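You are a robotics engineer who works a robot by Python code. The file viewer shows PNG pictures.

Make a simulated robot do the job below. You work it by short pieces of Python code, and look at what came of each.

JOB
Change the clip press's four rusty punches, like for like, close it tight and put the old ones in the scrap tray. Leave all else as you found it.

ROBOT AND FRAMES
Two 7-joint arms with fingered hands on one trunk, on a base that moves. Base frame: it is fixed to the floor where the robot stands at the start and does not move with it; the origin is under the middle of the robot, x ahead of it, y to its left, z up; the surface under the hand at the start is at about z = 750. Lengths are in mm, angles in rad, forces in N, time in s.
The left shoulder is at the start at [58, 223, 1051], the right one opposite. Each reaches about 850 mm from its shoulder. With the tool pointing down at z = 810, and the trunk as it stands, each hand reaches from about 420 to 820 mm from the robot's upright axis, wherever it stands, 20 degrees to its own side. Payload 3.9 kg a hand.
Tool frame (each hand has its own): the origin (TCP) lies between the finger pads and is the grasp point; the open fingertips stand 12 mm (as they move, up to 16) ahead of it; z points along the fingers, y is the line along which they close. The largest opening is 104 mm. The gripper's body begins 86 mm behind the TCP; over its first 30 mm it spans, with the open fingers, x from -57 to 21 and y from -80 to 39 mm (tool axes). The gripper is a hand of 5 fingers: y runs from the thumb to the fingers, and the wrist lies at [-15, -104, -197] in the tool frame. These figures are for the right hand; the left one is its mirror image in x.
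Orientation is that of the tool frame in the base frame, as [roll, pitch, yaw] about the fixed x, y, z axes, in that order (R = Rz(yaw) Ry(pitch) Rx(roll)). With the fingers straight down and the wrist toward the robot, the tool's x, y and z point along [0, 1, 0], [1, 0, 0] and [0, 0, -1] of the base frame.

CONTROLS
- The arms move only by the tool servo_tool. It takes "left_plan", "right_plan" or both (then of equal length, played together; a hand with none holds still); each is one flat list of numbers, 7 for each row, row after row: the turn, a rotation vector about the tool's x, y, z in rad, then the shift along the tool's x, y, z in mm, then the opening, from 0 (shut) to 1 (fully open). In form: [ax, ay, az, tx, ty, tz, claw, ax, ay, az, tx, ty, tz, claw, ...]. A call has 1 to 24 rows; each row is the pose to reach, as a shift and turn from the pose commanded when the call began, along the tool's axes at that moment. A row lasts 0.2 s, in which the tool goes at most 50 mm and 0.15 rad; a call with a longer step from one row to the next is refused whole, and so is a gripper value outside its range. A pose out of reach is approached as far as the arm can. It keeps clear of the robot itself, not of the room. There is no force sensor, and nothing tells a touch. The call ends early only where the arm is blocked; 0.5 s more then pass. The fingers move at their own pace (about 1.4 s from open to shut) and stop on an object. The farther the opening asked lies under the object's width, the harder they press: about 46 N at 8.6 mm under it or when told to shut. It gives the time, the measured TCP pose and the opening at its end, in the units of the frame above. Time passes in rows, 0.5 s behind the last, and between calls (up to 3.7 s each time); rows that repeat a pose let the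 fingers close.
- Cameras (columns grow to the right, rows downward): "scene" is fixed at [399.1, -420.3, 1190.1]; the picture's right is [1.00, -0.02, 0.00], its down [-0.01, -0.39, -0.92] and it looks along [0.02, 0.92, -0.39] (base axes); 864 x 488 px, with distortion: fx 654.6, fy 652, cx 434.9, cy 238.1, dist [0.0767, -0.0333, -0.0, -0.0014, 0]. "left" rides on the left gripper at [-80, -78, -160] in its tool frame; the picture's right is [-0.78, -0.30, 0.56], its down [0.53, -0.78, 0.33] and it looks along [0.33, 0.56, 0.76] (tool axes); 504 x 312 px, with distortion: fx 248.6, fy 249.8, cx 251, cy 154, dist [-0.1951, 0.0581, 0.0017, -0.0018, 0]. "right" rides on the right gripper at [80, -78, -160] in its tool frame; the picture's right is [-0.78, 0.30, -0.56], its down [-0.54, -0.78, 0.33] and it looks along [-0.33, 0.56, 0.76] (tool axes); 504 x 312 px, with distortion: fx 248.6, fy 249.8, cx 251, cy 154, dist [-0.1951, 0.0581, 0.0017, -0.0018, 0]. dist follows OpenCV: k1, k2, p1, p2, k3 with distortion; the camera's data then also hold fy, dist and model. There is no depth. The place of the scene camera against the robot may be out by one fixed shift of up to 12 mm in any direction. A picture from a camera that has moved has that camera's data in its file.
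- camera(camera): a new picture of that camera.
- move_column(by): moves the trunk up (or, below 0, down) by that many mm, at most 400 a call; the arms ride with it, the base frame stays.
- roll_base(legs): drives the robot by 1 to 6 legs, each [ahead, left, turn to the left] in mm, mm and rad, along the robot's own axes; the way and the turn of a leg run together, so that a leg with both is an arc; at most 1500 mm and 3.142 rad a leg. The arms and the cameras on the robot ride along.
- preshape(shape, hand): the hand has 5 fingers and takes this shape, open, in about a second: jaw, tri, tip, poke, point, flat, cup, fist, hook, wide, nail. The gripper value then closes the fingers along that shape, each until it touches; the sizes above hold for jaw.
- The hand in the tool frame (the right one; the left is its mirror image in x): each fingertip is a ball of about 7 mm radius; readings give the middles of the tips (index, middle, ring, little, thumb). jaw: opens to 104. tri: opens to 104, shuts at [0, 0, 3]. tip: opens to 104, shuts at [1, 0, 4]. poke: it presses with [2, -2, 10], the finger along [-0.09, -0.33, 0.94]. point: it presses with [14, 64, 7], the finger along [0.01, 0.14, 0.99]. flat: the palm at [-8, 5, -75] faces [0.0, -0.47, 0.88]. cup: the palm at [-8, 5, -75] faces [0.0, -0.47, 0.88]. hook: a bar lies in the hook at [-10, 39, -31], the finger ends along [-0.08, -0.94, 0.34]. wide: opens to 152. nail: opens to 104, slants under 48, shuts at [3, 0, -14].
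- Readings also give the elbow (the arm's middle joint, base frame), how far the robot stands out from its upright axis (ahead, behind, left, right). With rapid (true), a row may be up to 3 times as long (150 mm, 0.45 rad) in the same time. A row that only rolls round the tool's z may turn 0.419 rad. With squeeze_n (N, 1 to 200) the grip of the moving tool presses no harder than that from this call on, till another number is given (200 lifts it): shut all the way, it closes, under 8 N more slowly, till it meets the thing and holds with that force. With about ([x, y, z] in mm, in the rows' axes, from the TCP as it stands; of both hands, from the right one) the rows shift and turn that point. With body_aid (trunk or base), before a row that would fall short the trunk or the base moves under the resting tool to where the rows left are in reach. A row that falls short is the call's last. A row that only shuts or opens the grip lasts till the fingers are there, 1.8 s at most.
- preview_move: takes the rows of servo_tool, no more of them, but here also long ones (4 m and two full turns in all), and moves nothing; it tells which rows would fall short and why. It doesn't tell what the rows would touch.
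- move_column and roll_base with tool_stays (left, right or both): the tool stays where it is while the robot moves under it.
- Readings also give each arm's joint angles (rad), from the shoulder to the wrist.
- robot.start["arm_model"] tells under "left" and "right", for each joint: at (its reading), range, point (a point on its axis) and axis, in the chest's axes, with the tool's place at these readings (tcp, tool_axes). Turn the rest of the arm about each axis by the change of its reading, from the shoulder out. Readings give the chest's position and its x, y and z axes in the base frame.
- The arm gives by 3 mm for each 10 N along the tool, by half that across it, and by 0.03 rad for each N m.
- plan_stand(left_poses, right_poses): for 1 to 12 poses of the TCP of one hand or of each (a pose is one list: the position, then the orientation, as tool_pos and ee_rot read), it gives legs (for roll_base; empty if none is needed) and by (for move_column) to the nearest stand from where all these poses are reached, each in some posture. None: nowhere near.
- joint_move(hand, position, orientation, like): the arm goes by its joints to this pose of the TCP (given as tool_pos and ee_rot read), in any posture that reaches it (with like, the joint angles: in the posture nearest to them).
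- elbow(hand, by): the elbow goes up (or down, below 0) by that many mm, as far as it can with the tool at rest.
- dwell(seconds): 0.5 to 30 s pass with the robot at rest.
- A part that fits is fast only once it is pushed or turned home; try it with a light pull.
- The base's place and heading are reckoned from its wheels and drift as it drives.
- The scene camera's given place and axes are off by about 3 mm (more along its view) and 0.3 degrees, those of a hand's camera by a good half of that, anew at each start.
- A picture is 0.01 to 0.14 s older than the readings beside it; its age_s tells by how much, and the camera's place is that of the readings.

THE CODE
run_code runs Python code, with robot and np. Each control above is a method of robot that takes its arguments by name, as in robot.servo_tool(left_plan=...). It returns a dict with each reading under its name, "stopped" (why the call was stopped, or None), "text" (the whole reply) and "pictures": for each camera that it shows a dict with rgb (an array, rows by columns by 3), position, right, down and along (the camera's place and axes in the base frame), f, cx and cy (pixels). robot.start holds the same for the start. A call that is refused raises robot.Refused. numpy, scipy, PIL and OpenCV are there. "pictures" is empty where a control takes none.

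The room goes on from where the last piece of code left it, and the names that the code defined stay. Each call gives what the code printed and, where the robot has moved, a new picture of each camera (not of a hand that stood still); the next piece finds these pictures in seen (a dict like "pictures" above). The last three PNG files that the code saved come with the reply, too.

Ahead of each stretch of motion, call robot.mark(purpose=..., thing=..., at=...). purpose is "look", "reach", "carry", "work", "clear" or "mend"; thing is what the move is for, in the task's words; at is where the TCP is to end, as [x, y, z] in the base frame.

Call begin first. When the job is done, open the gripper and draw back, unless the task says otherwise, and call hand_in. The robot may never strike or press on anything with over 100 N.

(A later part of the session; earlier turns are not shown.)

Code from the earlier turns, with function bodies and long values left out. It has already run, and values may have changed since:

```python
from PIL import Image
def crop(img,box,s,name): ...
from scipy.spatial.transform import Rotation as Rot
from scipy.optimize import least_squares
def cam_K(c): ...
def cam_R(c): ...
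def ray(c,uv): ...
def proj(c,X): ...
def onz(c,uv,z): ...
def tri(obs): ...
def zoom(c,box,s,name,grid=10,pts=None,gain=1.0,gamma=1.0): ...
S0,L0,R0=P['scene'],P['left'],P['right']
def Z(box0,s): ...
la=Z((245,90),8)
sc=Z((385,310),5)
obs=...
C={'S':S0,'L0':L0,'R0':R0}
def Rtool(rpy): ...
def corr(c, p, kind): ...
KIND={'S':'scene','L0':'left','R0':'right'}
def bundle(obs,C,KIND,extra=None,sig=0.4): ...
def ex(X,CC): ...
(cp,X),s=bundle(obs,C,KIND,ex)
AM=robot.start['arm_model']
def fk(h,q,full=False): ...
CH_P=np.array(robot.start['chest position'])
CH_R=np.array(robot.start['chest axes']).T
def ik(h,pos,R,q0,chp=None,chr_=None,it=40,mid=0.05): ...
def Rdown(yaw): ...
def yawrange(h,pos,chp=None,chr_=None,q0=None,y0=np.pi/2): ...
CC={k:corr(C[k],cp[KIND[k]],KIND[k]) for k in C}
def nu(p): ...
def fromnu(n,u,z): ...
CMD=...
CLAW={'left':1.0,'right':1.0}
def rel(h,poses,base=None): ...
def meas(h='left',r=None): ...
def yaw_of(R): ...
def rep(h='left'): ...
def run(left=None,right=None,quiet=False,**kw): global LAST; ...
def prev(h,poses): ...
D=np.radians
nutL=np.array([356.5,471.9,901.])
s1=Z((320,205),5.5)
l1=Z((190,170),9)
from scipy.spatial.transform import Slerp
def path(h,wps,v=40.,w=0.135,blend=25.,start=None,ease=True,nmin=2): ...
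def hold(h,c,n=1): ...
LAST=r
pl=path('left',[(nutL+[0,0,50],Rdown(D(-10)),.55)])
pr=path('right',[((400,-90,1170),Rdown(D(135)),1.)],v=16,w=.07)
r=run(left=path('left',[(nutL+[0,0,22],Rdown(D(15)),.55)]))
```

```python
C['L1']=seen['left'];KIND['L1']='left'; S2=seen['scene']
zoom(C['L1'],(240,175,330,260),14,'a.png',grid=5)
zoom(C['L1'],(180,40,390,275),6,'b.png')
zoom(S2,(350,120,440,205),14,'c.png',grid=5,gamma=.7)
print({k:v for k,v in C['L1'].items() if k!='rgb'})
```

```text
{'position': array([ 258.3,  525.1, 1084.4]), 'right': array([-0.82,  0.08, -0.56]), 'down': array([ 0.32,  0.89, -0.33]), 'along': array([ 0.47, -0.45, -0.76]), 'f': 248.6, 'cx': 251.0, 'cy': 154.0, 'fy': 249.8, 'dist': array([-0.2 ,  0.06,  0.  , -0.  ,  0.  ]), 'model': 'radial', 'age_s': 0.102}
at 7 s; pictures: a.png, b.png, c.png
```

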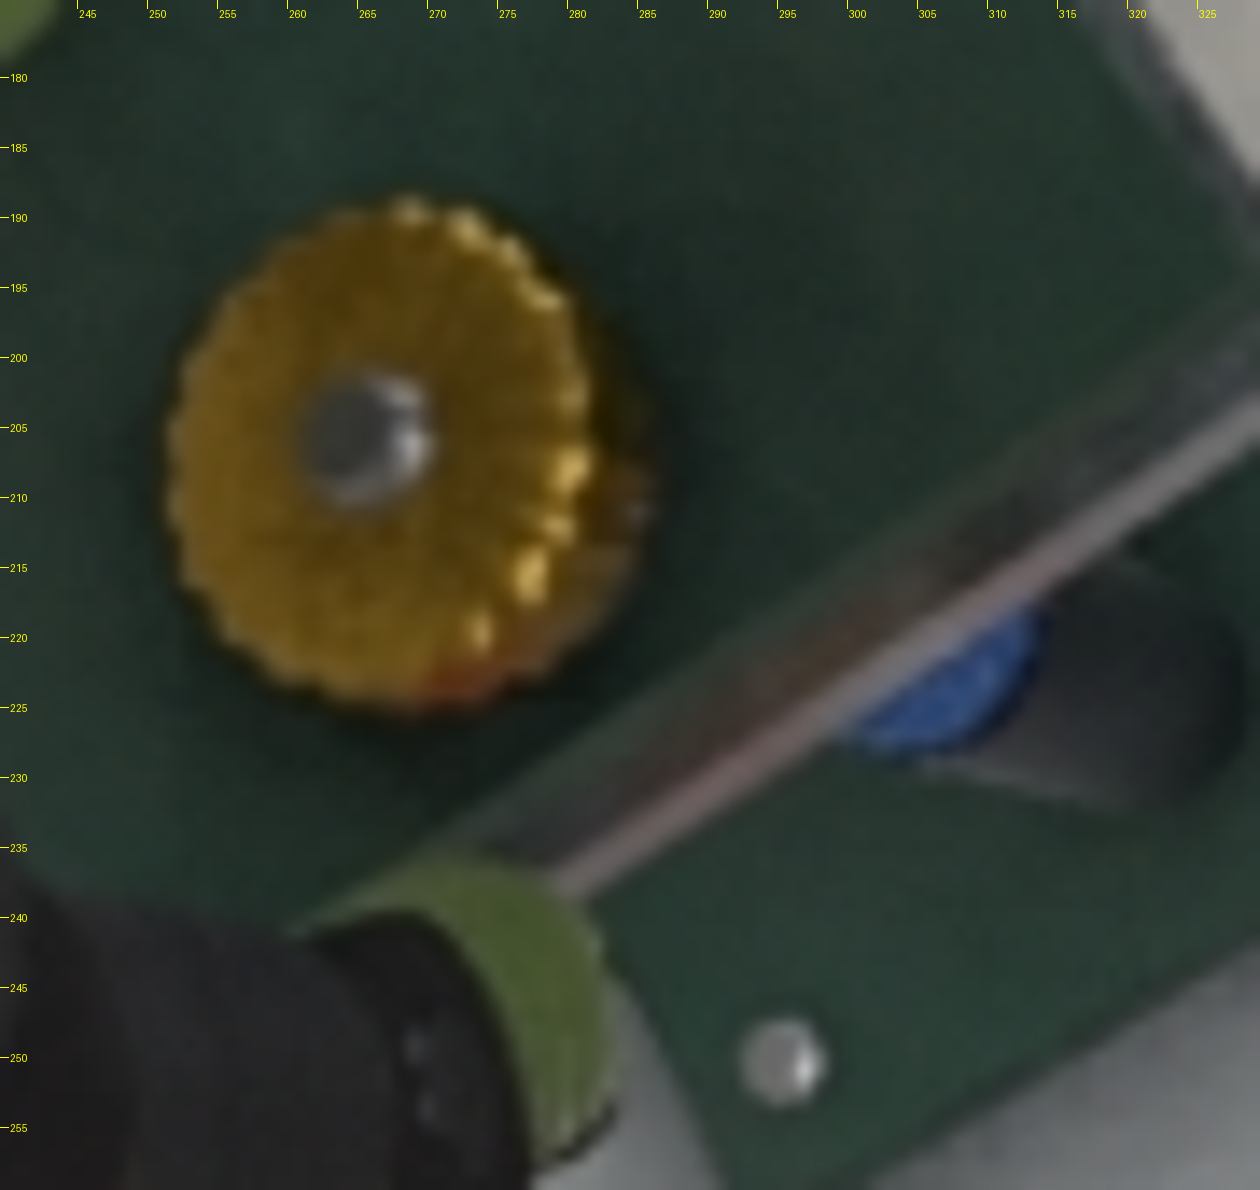

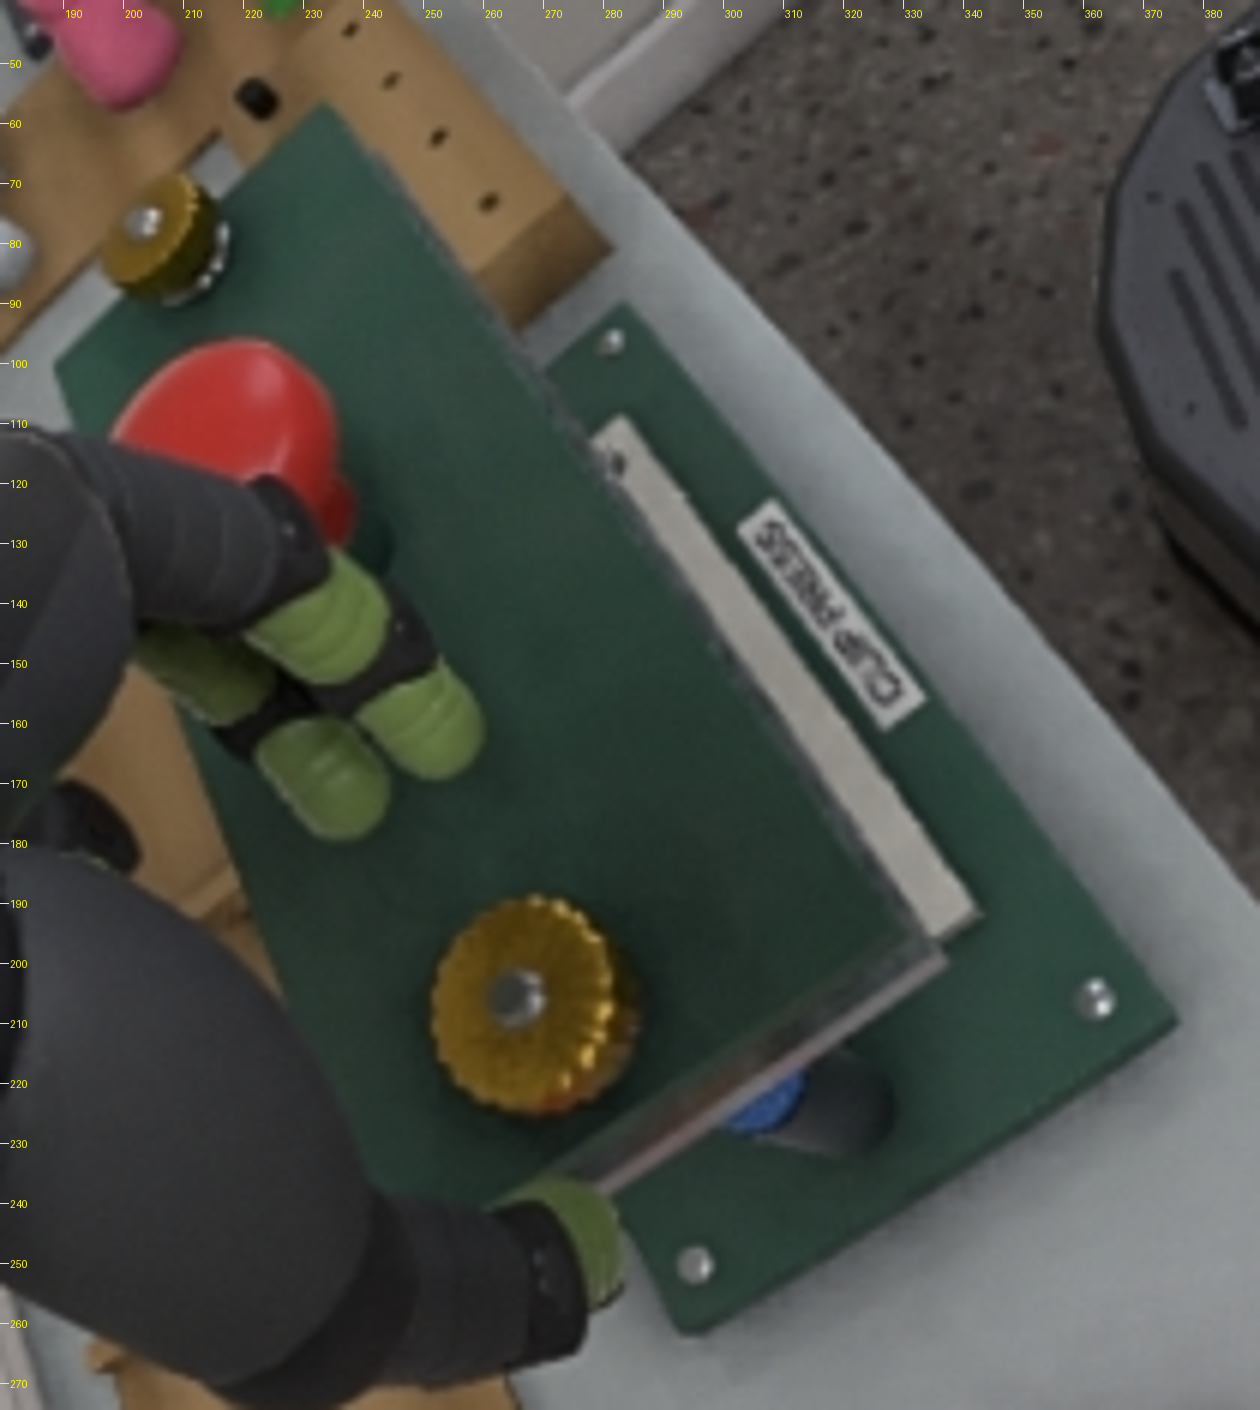

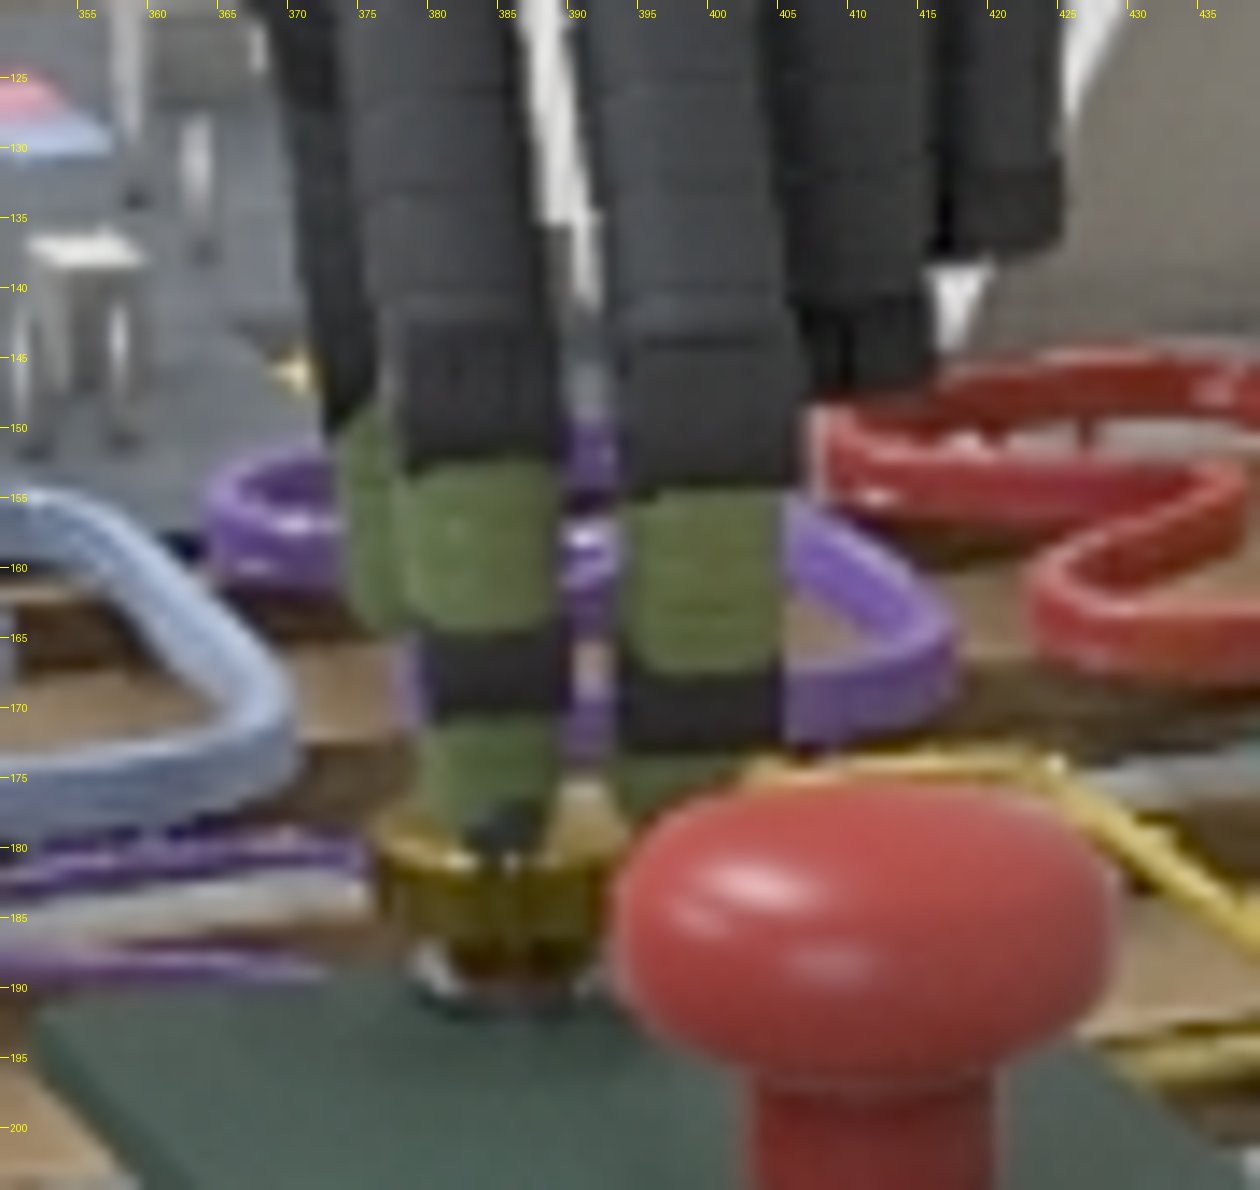

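```python
a1=Z((240,175),14); b1=Z((180,40),6)
obs['studL']+=[('L1',a1(352,438))]
obs['studR']+=[('L1',b1(143,221))]
obs['topFR']+=[('L1',b1(323,101))]
obs['topBR']+=[('L1',b1(54,368))]
obs['scrFR']+=[('L1',b1(611,342))]
obs['scrFL']+=[('L1',b1(1094,999))]
obs['dieFR']+=[('L1',b1(620,413))]
obs['dieFL']+=[('L1',b1(978,908))]
for i,uv in enumerate([(489,203),(438,138),(391,81),(350,29)]): obs['hole%d'%i]+=[('L1',b1(*uv))]
obs['nutLtop']=[('L1',a1(378,455)),('L0',la(227,1063)),('S',(385.7,178.8))]
obs['nutRtop']=[('L0',la(919,223)),('S',(443.4,227.4))]
# studs: top-face centres
obs['studR']=[('L0',la(911,213)),('S',(443.3,224.3)),('L1',b1(140,218))]
obs['studL']=[('L0',la(217,1058)),('L1',a1(352,438))]
READ={'L1':LAST}
TIPS=[('L1',0,b1(437,732)),('L1',1,b1(342,792))]
def tipworld(r,i,h='left'):
    p,R=meas(h,r); return p+R@np.array(r[h+'_fingertips'][i])
for c,i,uv in TIPS: print(uv,proj(C[c],tipworld(READ[c],i)),proj(corr(C[c],cp['left'],0),tipworld(READ[c],i)))
def fproj(c,X):
    Y=(np.atleast_2d(X)-c['position'])@np.array([c['right'],c['down'],c['along']]).T
    x=Y[:,0]/Y[:,2];y=Y[:,1]/Y[:,2];r2=x*x+y*y;k1,k2,p1,p2,k3=c['dist'];g=1+k1*r2+k2*r2*r2+k3*r2**3
    return np.c_[c['f']*(x*g+2*p1*x*y+p2*(r2+2*x*x))+c['cx'],c['fy']*(y*g+p1*(r2+2*y*y)+2*p2*x*y)+c['cy']]
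def bundle2(obs,extra=None,sig=0.3,init=None):
    names=list(obs); X0=np.array([init[k] if init and k in init else tri([(C[c],uv) for c,uv in obs[k]])[0] for k in names])
    kinds=['scene','left','right']; used=sorted({c for k in names for c,_ in obs[k]}); pics=[c for c in used if KIND[c]!='scene']
    n0=18+6*len(pics)
    by={c:([i for i,k in enumerate(names) for cc,uv in obs[k] if cc==c],np.array([uv for k in names for cc,uv in obs[k] if cc==c])) for c in used}
    def unpack(x):
        cp={k:x[6*i:6*i+6] for i,k in enumerate(kinds)}; pp={c:x[18+6*i:24+6*i] for i,c in enumerate(pics)}
        return cp,pp,{c:corr(C[c],cp[KIND[c]]+pp.get(c,0),0) for c in used},x[n0:].reshape(-1,3)
    def f(x):
        cp,pp,CC,XX=unpack(x); r=[]
        for c in used: r+=list(((fproj(CC[c],XX[by[c][0]])-by[c][1])/sig).ravel())
        r+=list(cp['scene']/np.array([7,7,8,.005,.005,.005]))
        for k in('left','right'): r+=list(cp[k]/np.array([1.5,1.5,2.5,.003,.003,.003]))
        for c in pics: r+=list(pp[c]/np.array([.5,.5,.5,.0015,.0015,.0015]))
        for c,i,uv in TIPS: r+=list((fproj(corr(C[c],cp[KIND[c]],0),tipworld(READ[c],i))[0]-uv)/1.2)
        if extra: r+=list(extra(dict(zip(names,XX)),CC))
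        return np.array(r)
    s=least_squares(f,np.r_[np.zeros(n0),X0.ravel()],x_scale=np.r_[np.tile([1,1,1,.002,.002,.002],n0//6),np.ones(X0.size)],loss='soft_l1',f_scale=1.5)
    cp,pp,CC,XX=unpack(s.x); return cp,pp,CC,dict(zip(names,XX)),s
def ex(X,CC):
    r=[]
    for grp in (['topFR','topBR','topFL'],['studR','studL'],['nutRtop','nutLtop'],['scrFL','scrFR','scrBR'],['dieFL','dieFR'],['hole%d'%i for i in range(4)],['new%d'%i for i in range(4)],['sb1','sb2'],['lb1','lb2']):
        z=np.array([X[g][2] for g in grp]); r+=list((z-z.mean())/0.2)
    r+=list((X['studL']-X['nutLtop'])[:2]/.15)+list((X['studR']-X['nutRtop'])[:2]/.15)
    return r
cp,pp,CC,X,s=bundle2(obs,ex)
def showfit():
    for k,v in list(cp.items())+list(pp.items()): print(k,v[:3],(v[3:]*1000).round(1))
    print('rms',np.sqrt(np.mean(s.fun**2)))
    for k in X: print(k,X[k],nu(X[k]),[(c,np.round(proj(CC[c],X[k])-uv,1).tolist()) for c,uv in obs[k] if np.abs(proj(CC[c],X[k])-uv).max()>.6])
showfit()
```

```text
(252.33333333333331, 161.5) [254.13 158.39] [254.82 159.08]
(236.5, 171.5) [239.16 168.2 ] [239.73 168.91]
scene [3.05 5.07 4.8 ] [0.2 1.4 8.3]
left [ 0.9  -2.88  1.76] [-1.9  2.9 -0.4]
right [ 0.12  1.17 -1.04] [-1.6  0.7 -1.8]
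L0 [-0.1  -0.09  0.06] [ 0.2 -0.1 -0.8]
L1 [ 0.04 -0.01 -0.01] [-0.8  0.4  0.7]
R0 [ 0.01  0.12 -0.04] [-0.4  0.2 -0.4]
rms 0.5940251012986256
topFR [392.01 246.37 885.51] [454.52  88.23 885.51] []
topBR [478.87 279.53 885.5 ] [547.49  87.8  885.5 ] []
topFL [307.68 465.86 885.52] [455.11 323.37 885.52] []
studR [429.67 278.22 907.96] [501.13 104.34 907.96] [('L1', [-0.7, 0.3])]
studL [357.14 468.85 907.86] [502.32 308.29 907.86] []
knob [393.42 373.51 923.95] [501.73 206.29 923.95] []
scrFL [300.71 459.16 764.4 ] [446.2  319.63 764.4 ] []
scrFR [380.74 247.73 764.34] [444.5   93.56 764.34] []
scrBR [478.53 284.98 764.36] [549.14  93.   764.36] []
dieFL [319.34 435.52 770.26] [455.04 290.86 770.26] []
dieFR [379.58 277.53 770.22] [454.17 121.78 770.22] [('L0', [0.1, -0.7])]
sb1 [535.36  84.21 753.93] [ 529.66 -114.74  753.93] [('R0', [-0.3, 0.8])]
sb2 [595.25 106.87 754.07] [ 593.69 -115.23  754.07] []
lb1 [592.88 160.82 752.3 ] [610.96 -64.06 752.3 ] []
lb2 [702.86 202.37 752.32] [728.52 -65.02 752.32] []
hole0 [404.3  190.44 781.49] [445.78  31.64 781.49] []
hole1 [419.3  151.05 781.48] [445.56 -10.51 781.48] []
hole2 [434.27 111.63 781.46] [445.29 -52.68 781.46] []
hole3 [449.16  72.47 781.47] [445.04 -94.57 781.47] []
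new0 [443.31 204.96 792.49] [487.4   31.1  792.49] []
new1 [458.24 166.13 792.6 ] [487.31 -10.51 792.6 ] []
new2 [473.33 126.97 792.6 ] [487.25 -52.47 792.6 ] []
new3 [488.08  87.83 792.53] [486.87 -94.3  792.53] []
nutLtop [357.16 468.88 904.03] [502.34 308.32 904.03] [('S', [0.6, -0.3])]
nutRtop [429.69 278.21 904.13] [501.15 104.32 904.13] []
at 7 s; pictures: none, as the robot has not moved
```

```python
OFF=meas()[0]-CMD['left'][0]; CMD['left'][0]=meas()[0].copy()
nutL=np.array([357.1,468.9,903.5])
ps=path('left',[(nutL,None,.43)],v=12)
r=run(left=ps+[(nutL,ps[-1][1],0.)],squeeze_n=35); print(r['left_fingertips'])
def tipcircle(r=None):
    r=LAST if r is None else r
    t=np.array(r['left_fingertips'])[[0,1,4]]; A=2*(t[1:,:2]-t[0,:2]); b=(t[1:,:2]**2).sum(1)-(t[0,:2]**2).sum()
    c=np.linalg.solve(A,b); p,R=meas('left',r); return c,np.linalg.norm(t[0,:2]-c),p+R@np.r_[c,t[:,2].mean()]
print(tipcircle())
def snap(name,cam='left'):
    C[name]=robot.camera(camera=cam)['pictures'][cam]; KIND[name]=cam; READ[name]=LAST; return C[name]
snap('L2'); zoom(C['L2'],(200,140,310,250),11,'a.png',grid=5)
zoom(robot.camera(camera='scene')['pictures']['scene'],(350,130,440,215),14,'c.png',grid=5,gamma=.7)
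```

```text
left t 9.3 pos [356.9 470.5 901.7] err [-0.2  1.6 -1.8] roterr(mrad) [-6. -4. -4.] yaw 14.8 w 23.3 stop None
[[-9.8, 17.1, 3.8], [9.4, 16.8, 3.1], [24.7, -6.9, -57.3], [35.6, -7.7, -64.1], [0.9, -19.3, 3.6]]
(array([-0.46,  0.07]), np.float64(19.41973236407964), array([356.48, 470.29, 898.2 ]))
at 9 s; pictures: scene, left, a.png, c.png
```

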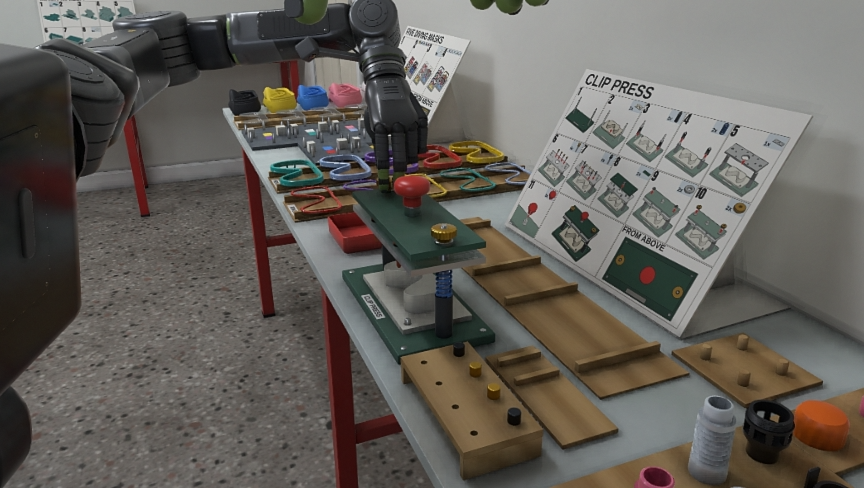

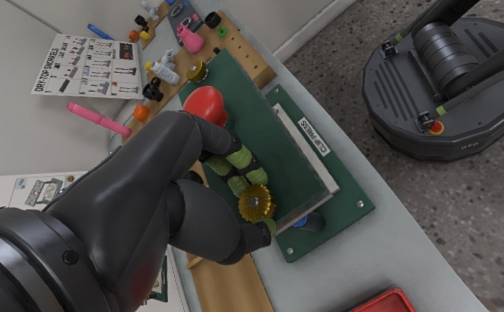

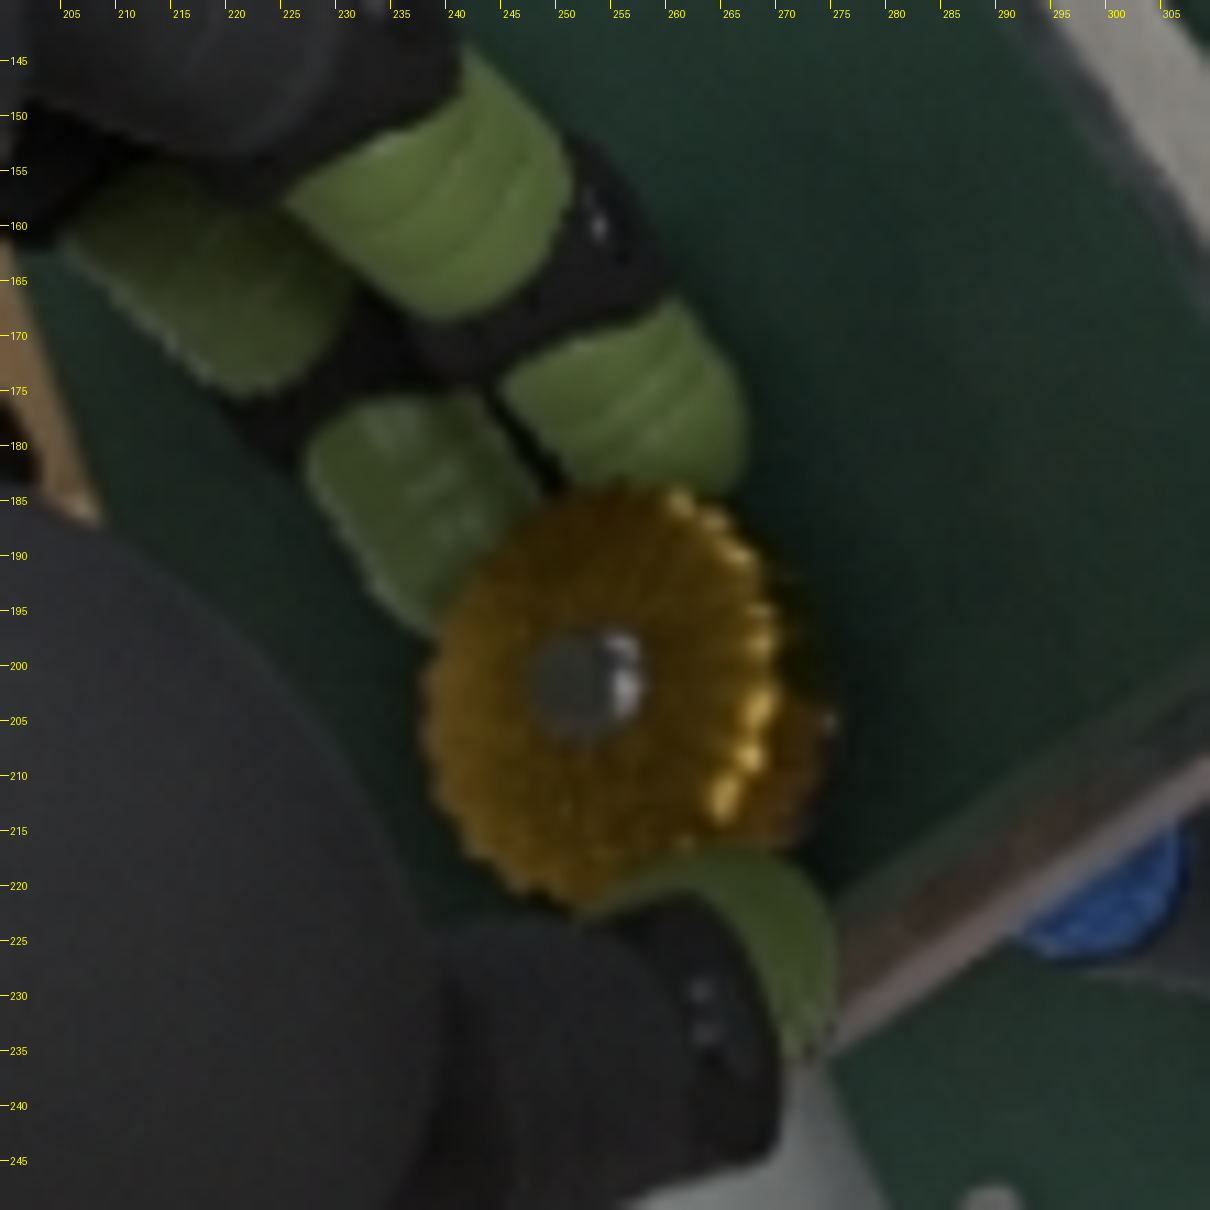

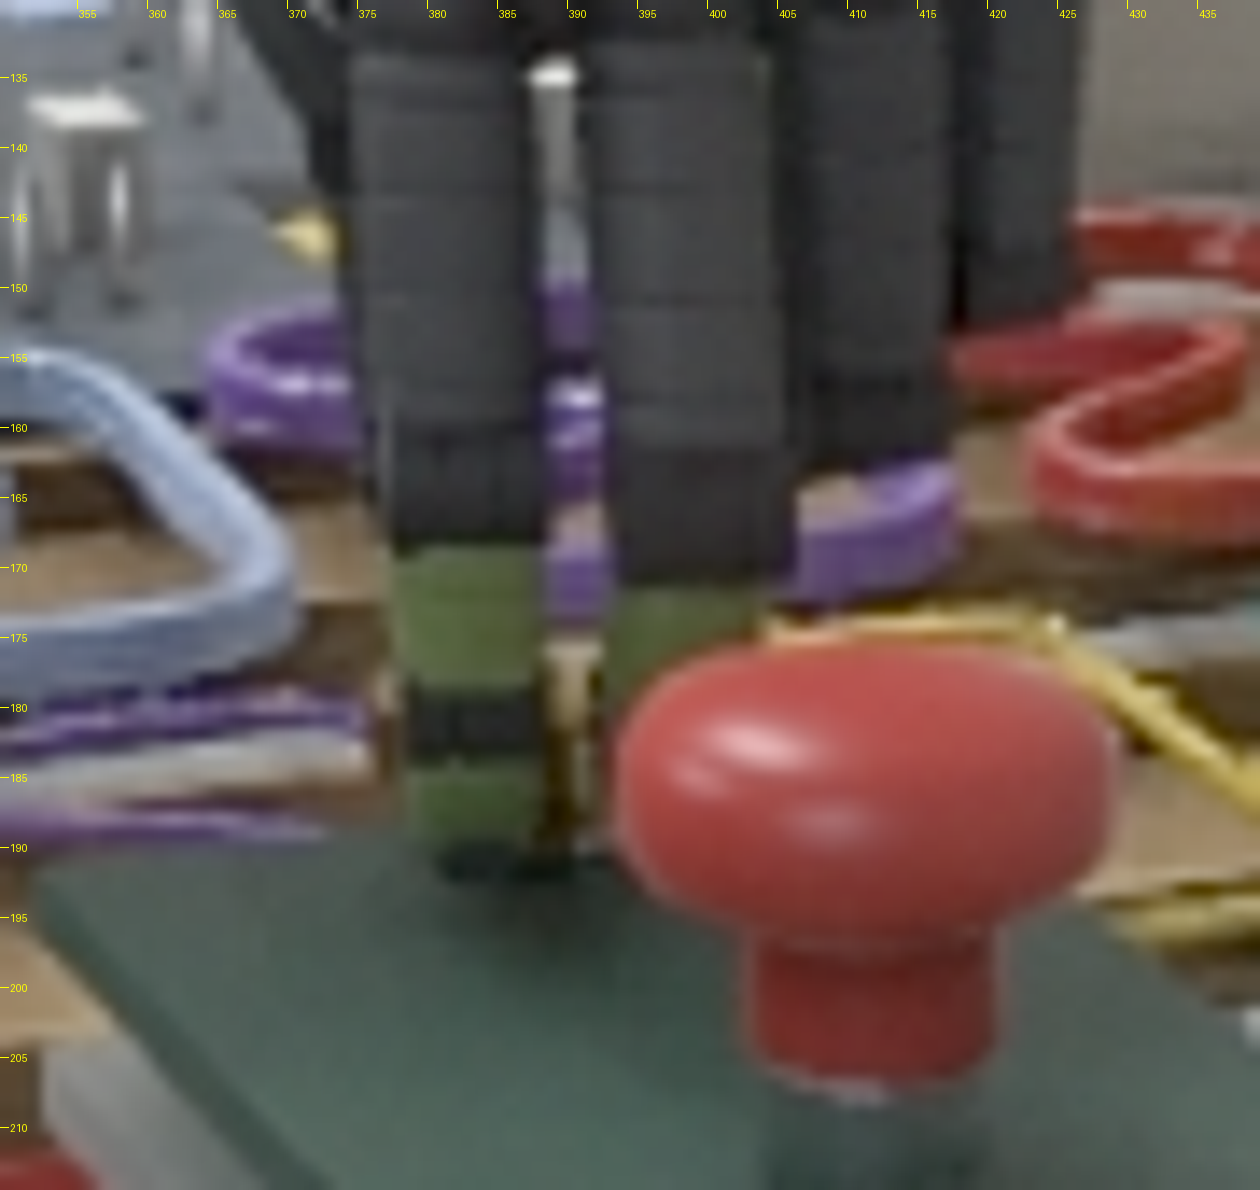

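```python
YAW={'left':D(15)}
def roll(y1,c=None,p1=None,w=0.40,start=None,y0=None,c1=None):
    p0=CMD['left'][0] if start is None else start; y0=YAW['left'] if y0 is None else y0
    c=CLAW['left'] if c is None else c; p1=p0 if p1 is None else np.array(p1,float)
    d=y1-y0; steps=[.14]; rest=abs(d)-.14-.14
    k=max(1,int(np.ceil(rest/w))); steps=[.14]+[rest/k]*k+[.14]
    ys=y0+np.sign(d)*np.cumsum(steps); YAW['left']=y1
    return [(p0+(p1-p0)*(y-y0)/d,Rdown(y),c) for y in ys]
robot.mark(purpose='work',thing='left thumb nut: unscrew',at=[356.7,470,903.5])
ps=roll(D(205),0.,p1=(356.7,469.9,903.5))
try:
    print(prev('left',ps))
    r=run(left=ps)
except robot.Refused as e:
    print('refused',e); YAW['left']=D(15)
    pc=np.array((356.7,469.9,903.5))
    ps=roll(D(205),0.,start=pc); r=run(left=ps)
print(r['text']); print(tipcircle())
snap('L3'); zoom(C['L3'],(200,140,310,250),11,'a.png',grid=5)
zoom(robot.camera(camera='scene')['pictures']['scene'],(350,130,440,215),14,'c.png',grid=5,gamma=.7)
```

```text
every row is in reach
left fingertips at the last pose, as now bent (base frame): [[358.0, 491.0, 899.0], [341.0, 483.0, 900.0], [337.0, 454.0, 960.0], [327.0, 449.0, 967.0], [364.0, 454.0, 900.0]]
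left t 12.2 pos [355.8 470.4 903.1] err [-0.9  0.5 -0.4] roterr(mrad) [ 5. -1. -4.] yaw -155.2 w 18.6 stop None
time_s: 12.2
left_tool_pos: [355.8, 470.4, 903.1]
left_ee_rot: [3.138, 0.003, -2.709]
left_gripper_width: 18.6
left_shape: tri
left_fingertips: [[-8.2, 17.0, 2.4], [10.8, 12.6, 1.9], [25.2, -3.8, -66.1], [36.6, -4.9, -70.1], [-6.1, -18.0, 3.2]]
left_joint angles: [-0.178, 2.128, 0.194, 2.051, 1.621, -1.724, 2.597]
left_elbow: [133.9, 496.9, 1211.6]
right_tool_pos: [398.7, -91.6, 1170.4]
right_ee_rot: [-3.14, 0.002, 2.355]
right_gripper_width: 103.7
right_shape: jaw
right_fingertips: [[5.0, 58.8, 3.4], [-11.9, 59.0, 4.6], [-28.0, 59.7, 0.1], [-42.2, 56.6, -19.6], [-0.9, -59.0, 1.6]]
right_joint angles: [2.231, 0.672, -1.089, 1.794, -1.278, 1.637, -2.616]
right_elbow: [287.5, -415.9, 1186.6]
left joints allow a turn about the tool's z of: [4.014, -1.047]
trunk travel left (down, up): [-175.0, 216.0]
robot x, y, heading: [0.8, 1.5, -0.004]
stands out: [480.0, 424.0, 579.0, 489.0]
chest position: [18.3, 0.9, 1057.6]
chest axes: [[0.9862, -0.0001, -0.1655], [0.0001, 1.0, -0.0004], [0.1655, 0.0004, 0.9862]]
(array([-2.17, -0.2 ]), np.float64(18.226410369524757), array([357.86, 471.14, 900.61]))
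at 12 s; pictures: scene, left, a.png, c.png
```

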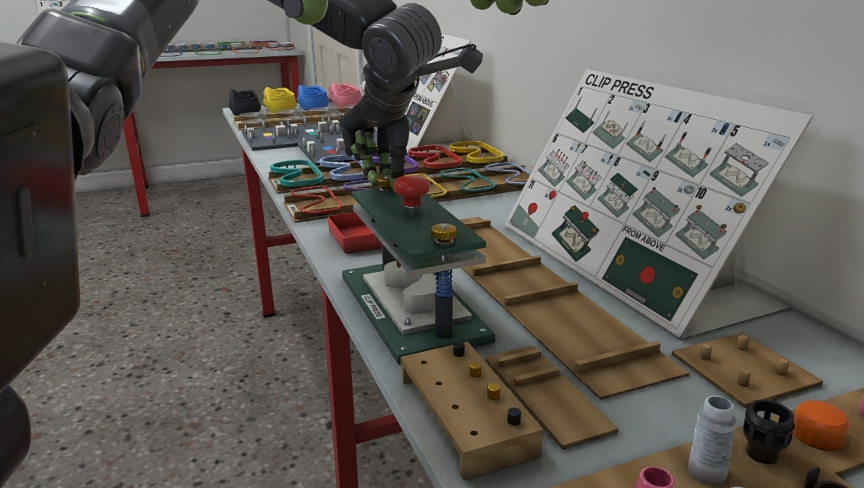

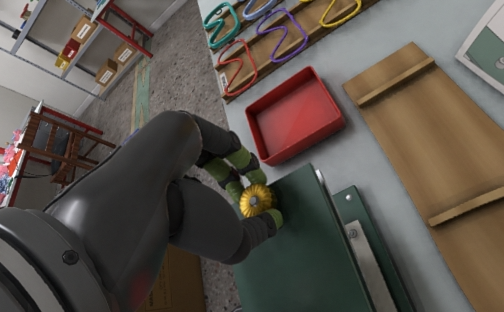

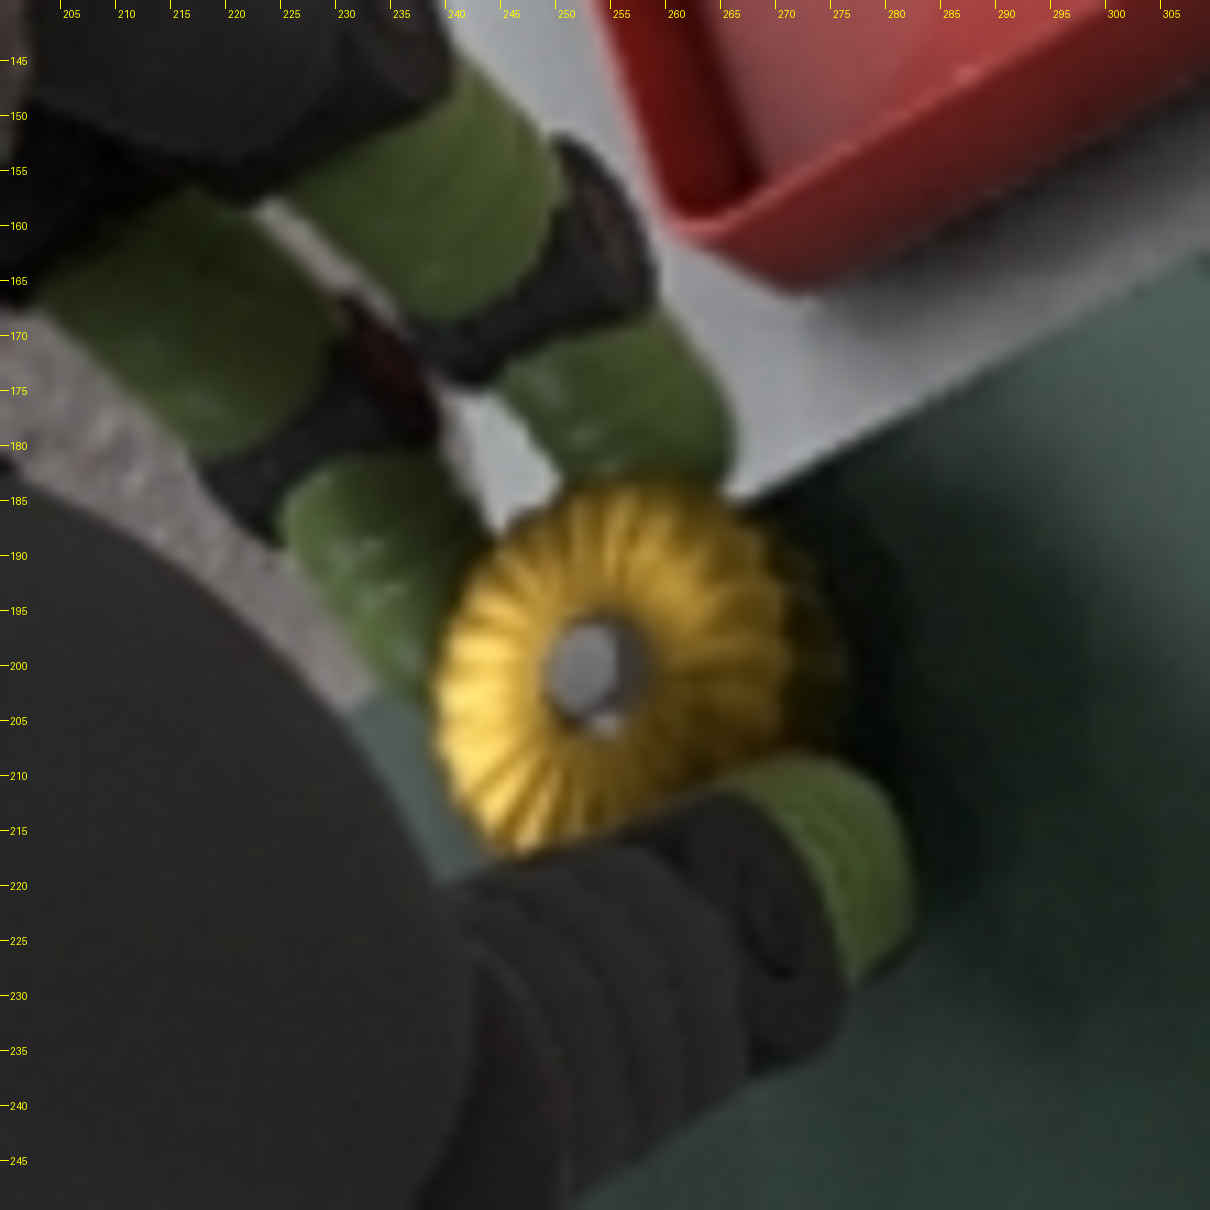

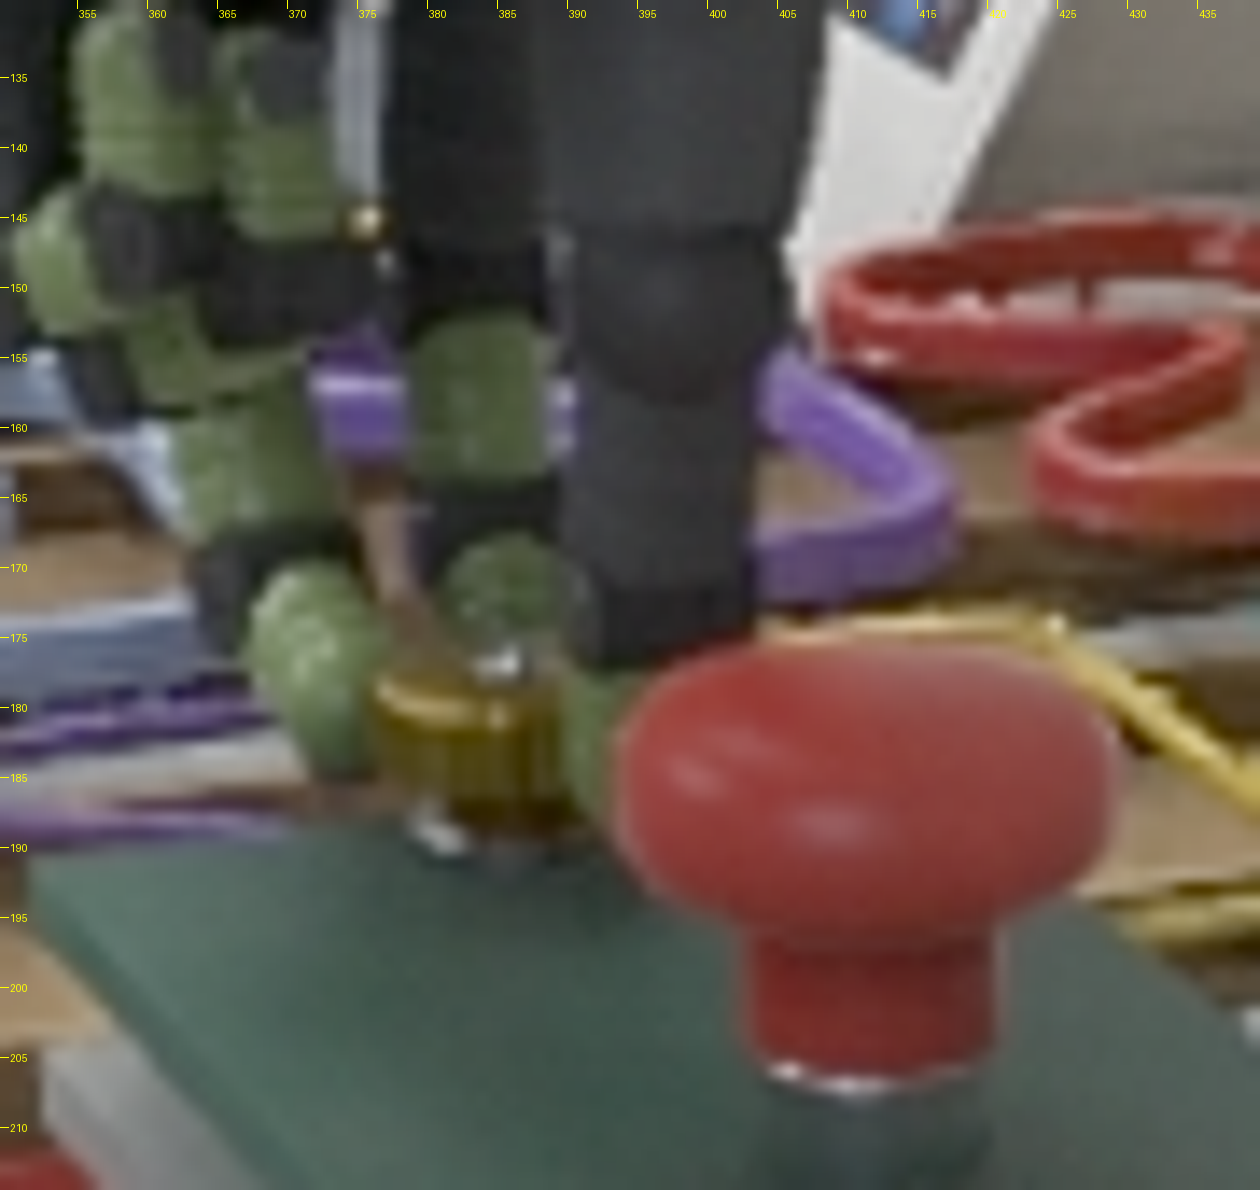

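```python
SC=[robot.camera(camera='scene')['pictures']['scene']]
def stroke(c,ya,yb,z0,z1,op=.44,**kw):
    c=np.array(c,float); pa=np.r_[c[:2],z0]; pb=np.r_[c[:2],z1]
    ps=hold('left',op)+roll(D(ya),op,p1=pa)
    ps+=[(pa,ps[-1][1],0.)]+roll(D(yb),0.,p1=pb,start=pa)
    r=run(left=ps,**kw); print(r['left_fingertips'],tipcircle()); return r
r=stroke((357.0,470.0),10,215,904.3,906.8,squeeze_n=20)
SC.append(robot.camera(camera='scene')['pictures']['scene'])
snap('L4'); zoom(C['L4'],(200,140,310,250),9,'a.png',grid=5)
def strip(cs,box,s,name,gamma=.7,grid=5):
    ims=[]
    for c in cs: zoom(c,box,s,'_t.png',grid=grid,gamma=gamma); ims.append(Image.open('_t.png').copy())
    import os; os.remove('_t.png')
    W=Image.new('RGB',(sum(i.width for i in ims),ims[0].height))
    for k,i in enumerate(ims): W.paste(i,(k*ims[0].width,0))
    W.save(name)
strip([S0]+SC,(368,165,402,200),15,'c.png')
```

```text
left t 20.4 pos [356.6 468.9 905.4] err [-0.4 -1.1 -1.4] roterr(mrad) [ 0.  0. -1.] yaw -145.1 w 21.4 stop None
[[-8.5, 16.5, 2.7], [9.2, 16.6, 3.7], [24.3, -4.3, -64.6], [37.3, -5.2, -70.6], [1.2, -19.6, 2.7]] (array([ 0.45, -0.45]), np.float64(19.16543439648571), array([356.49, 468.28, 902.37]))
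at 20 s; pictures: scene, left, a.png, c.png
```

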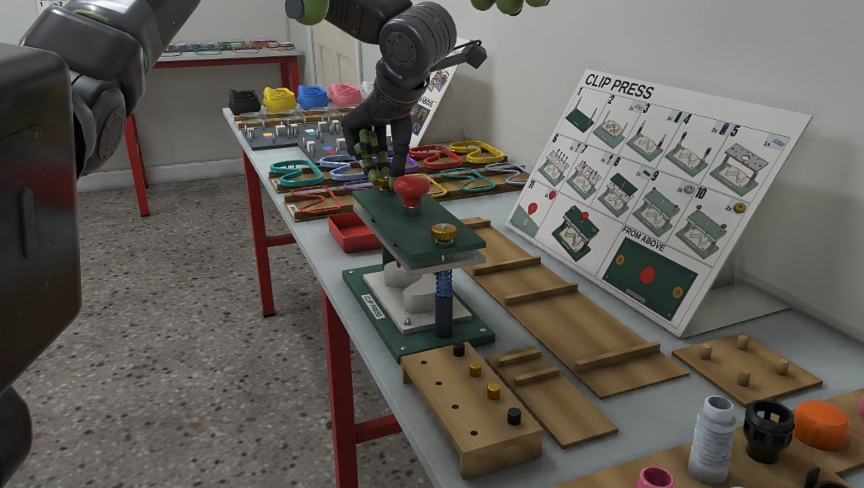

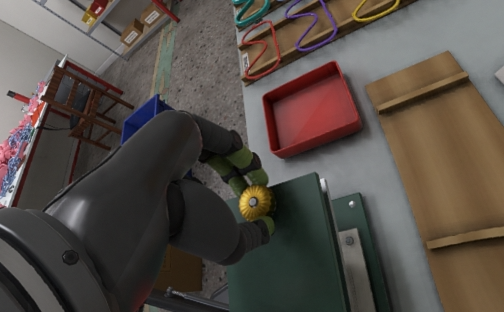

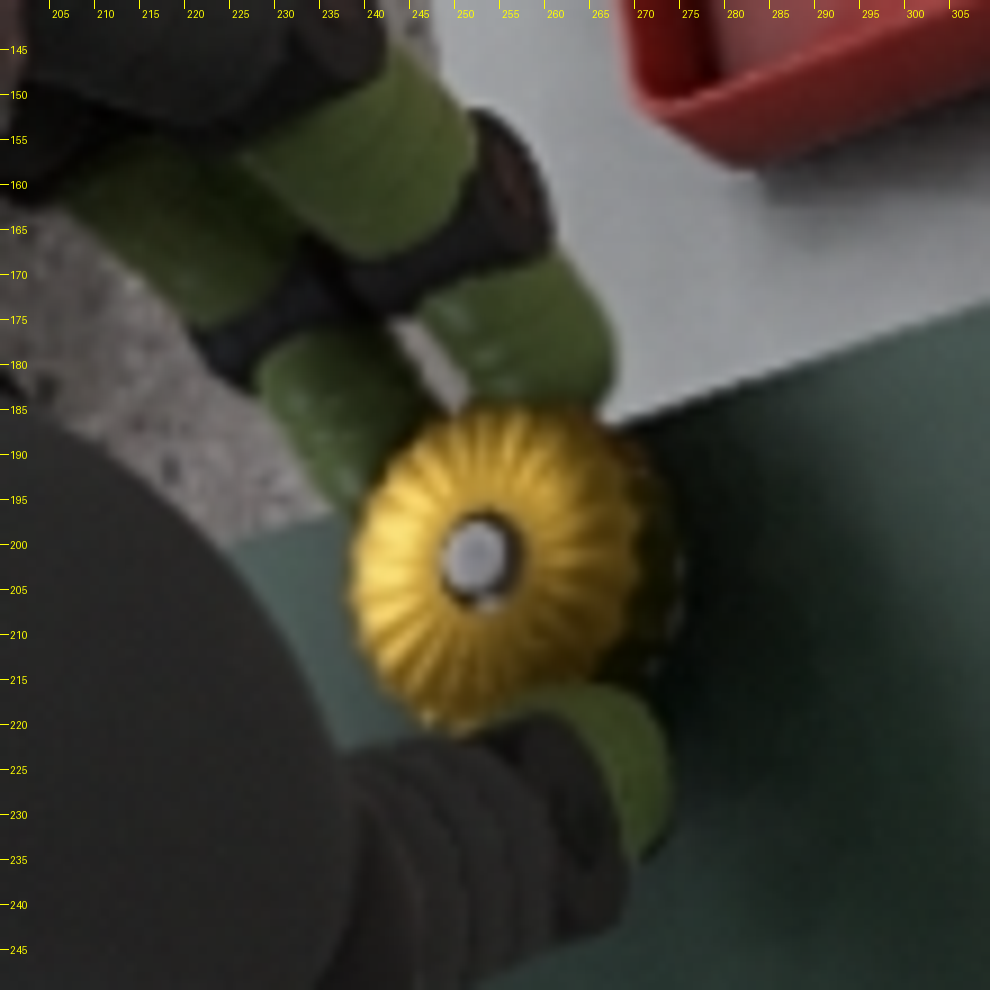

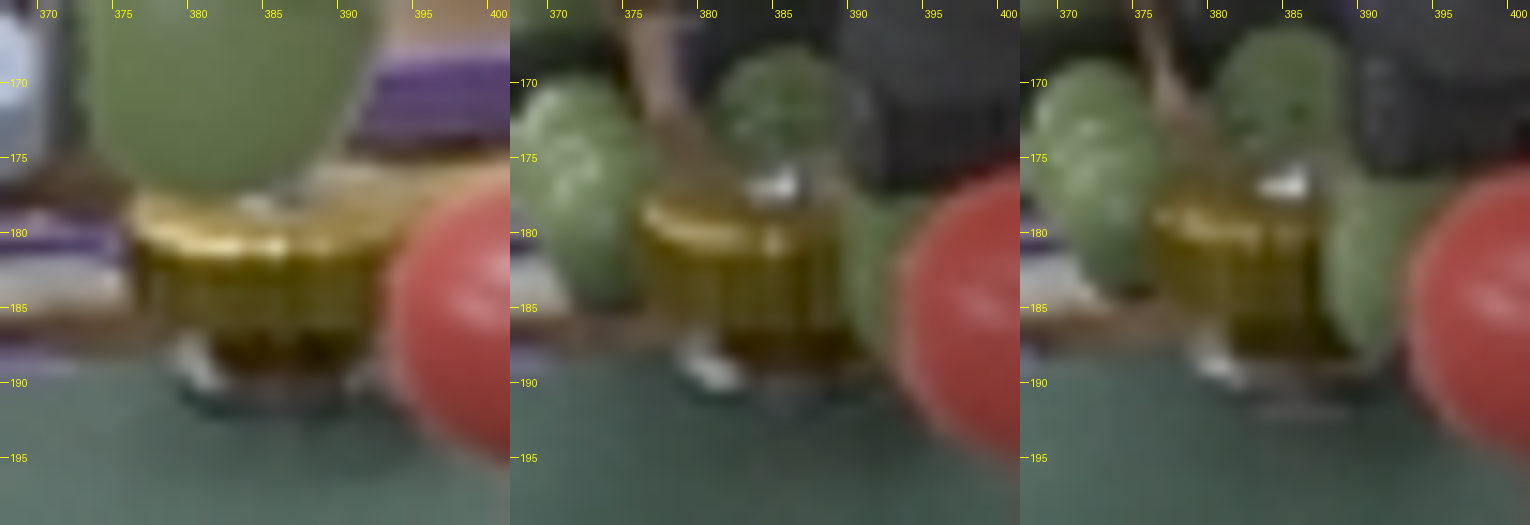

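```python
import time; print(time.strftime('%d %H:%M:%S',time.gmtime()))
r=stroke((357.0,470.0),10,215,905.0,908.5)
SC.append(robot.camera(camera='scene')['pictures']['scene'])
snap('L5'); zoom(C['L5'],(215,165,295,235),10,'a.png',grid=5)
strip(SC[-3:],(368,165,402,200),15,'c.png')
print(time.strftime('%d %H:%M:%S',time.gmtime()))
```

```text
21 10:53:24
left t 28.6 pos [357.6 470.6 907.8] err [ 0.6  0.6 -0.7] roterr(mrad) [ 6.  2. -3.] yaw -145.2 w 18.6 stop None
[[-9.0, 15.8, 3.5], [9.1, 15.7, 3.5], [25.0, -5.0, -65.4], [37.3, -5.2, -70.6], [1.9, -20.5, 3.2]] (array([-0.04, -1.3 ]), np.float64(19.300879410750298), array([358.37, 469.58, 904.39]))
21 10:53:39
at 29 s; pictures: scene, a.png, c.png
```

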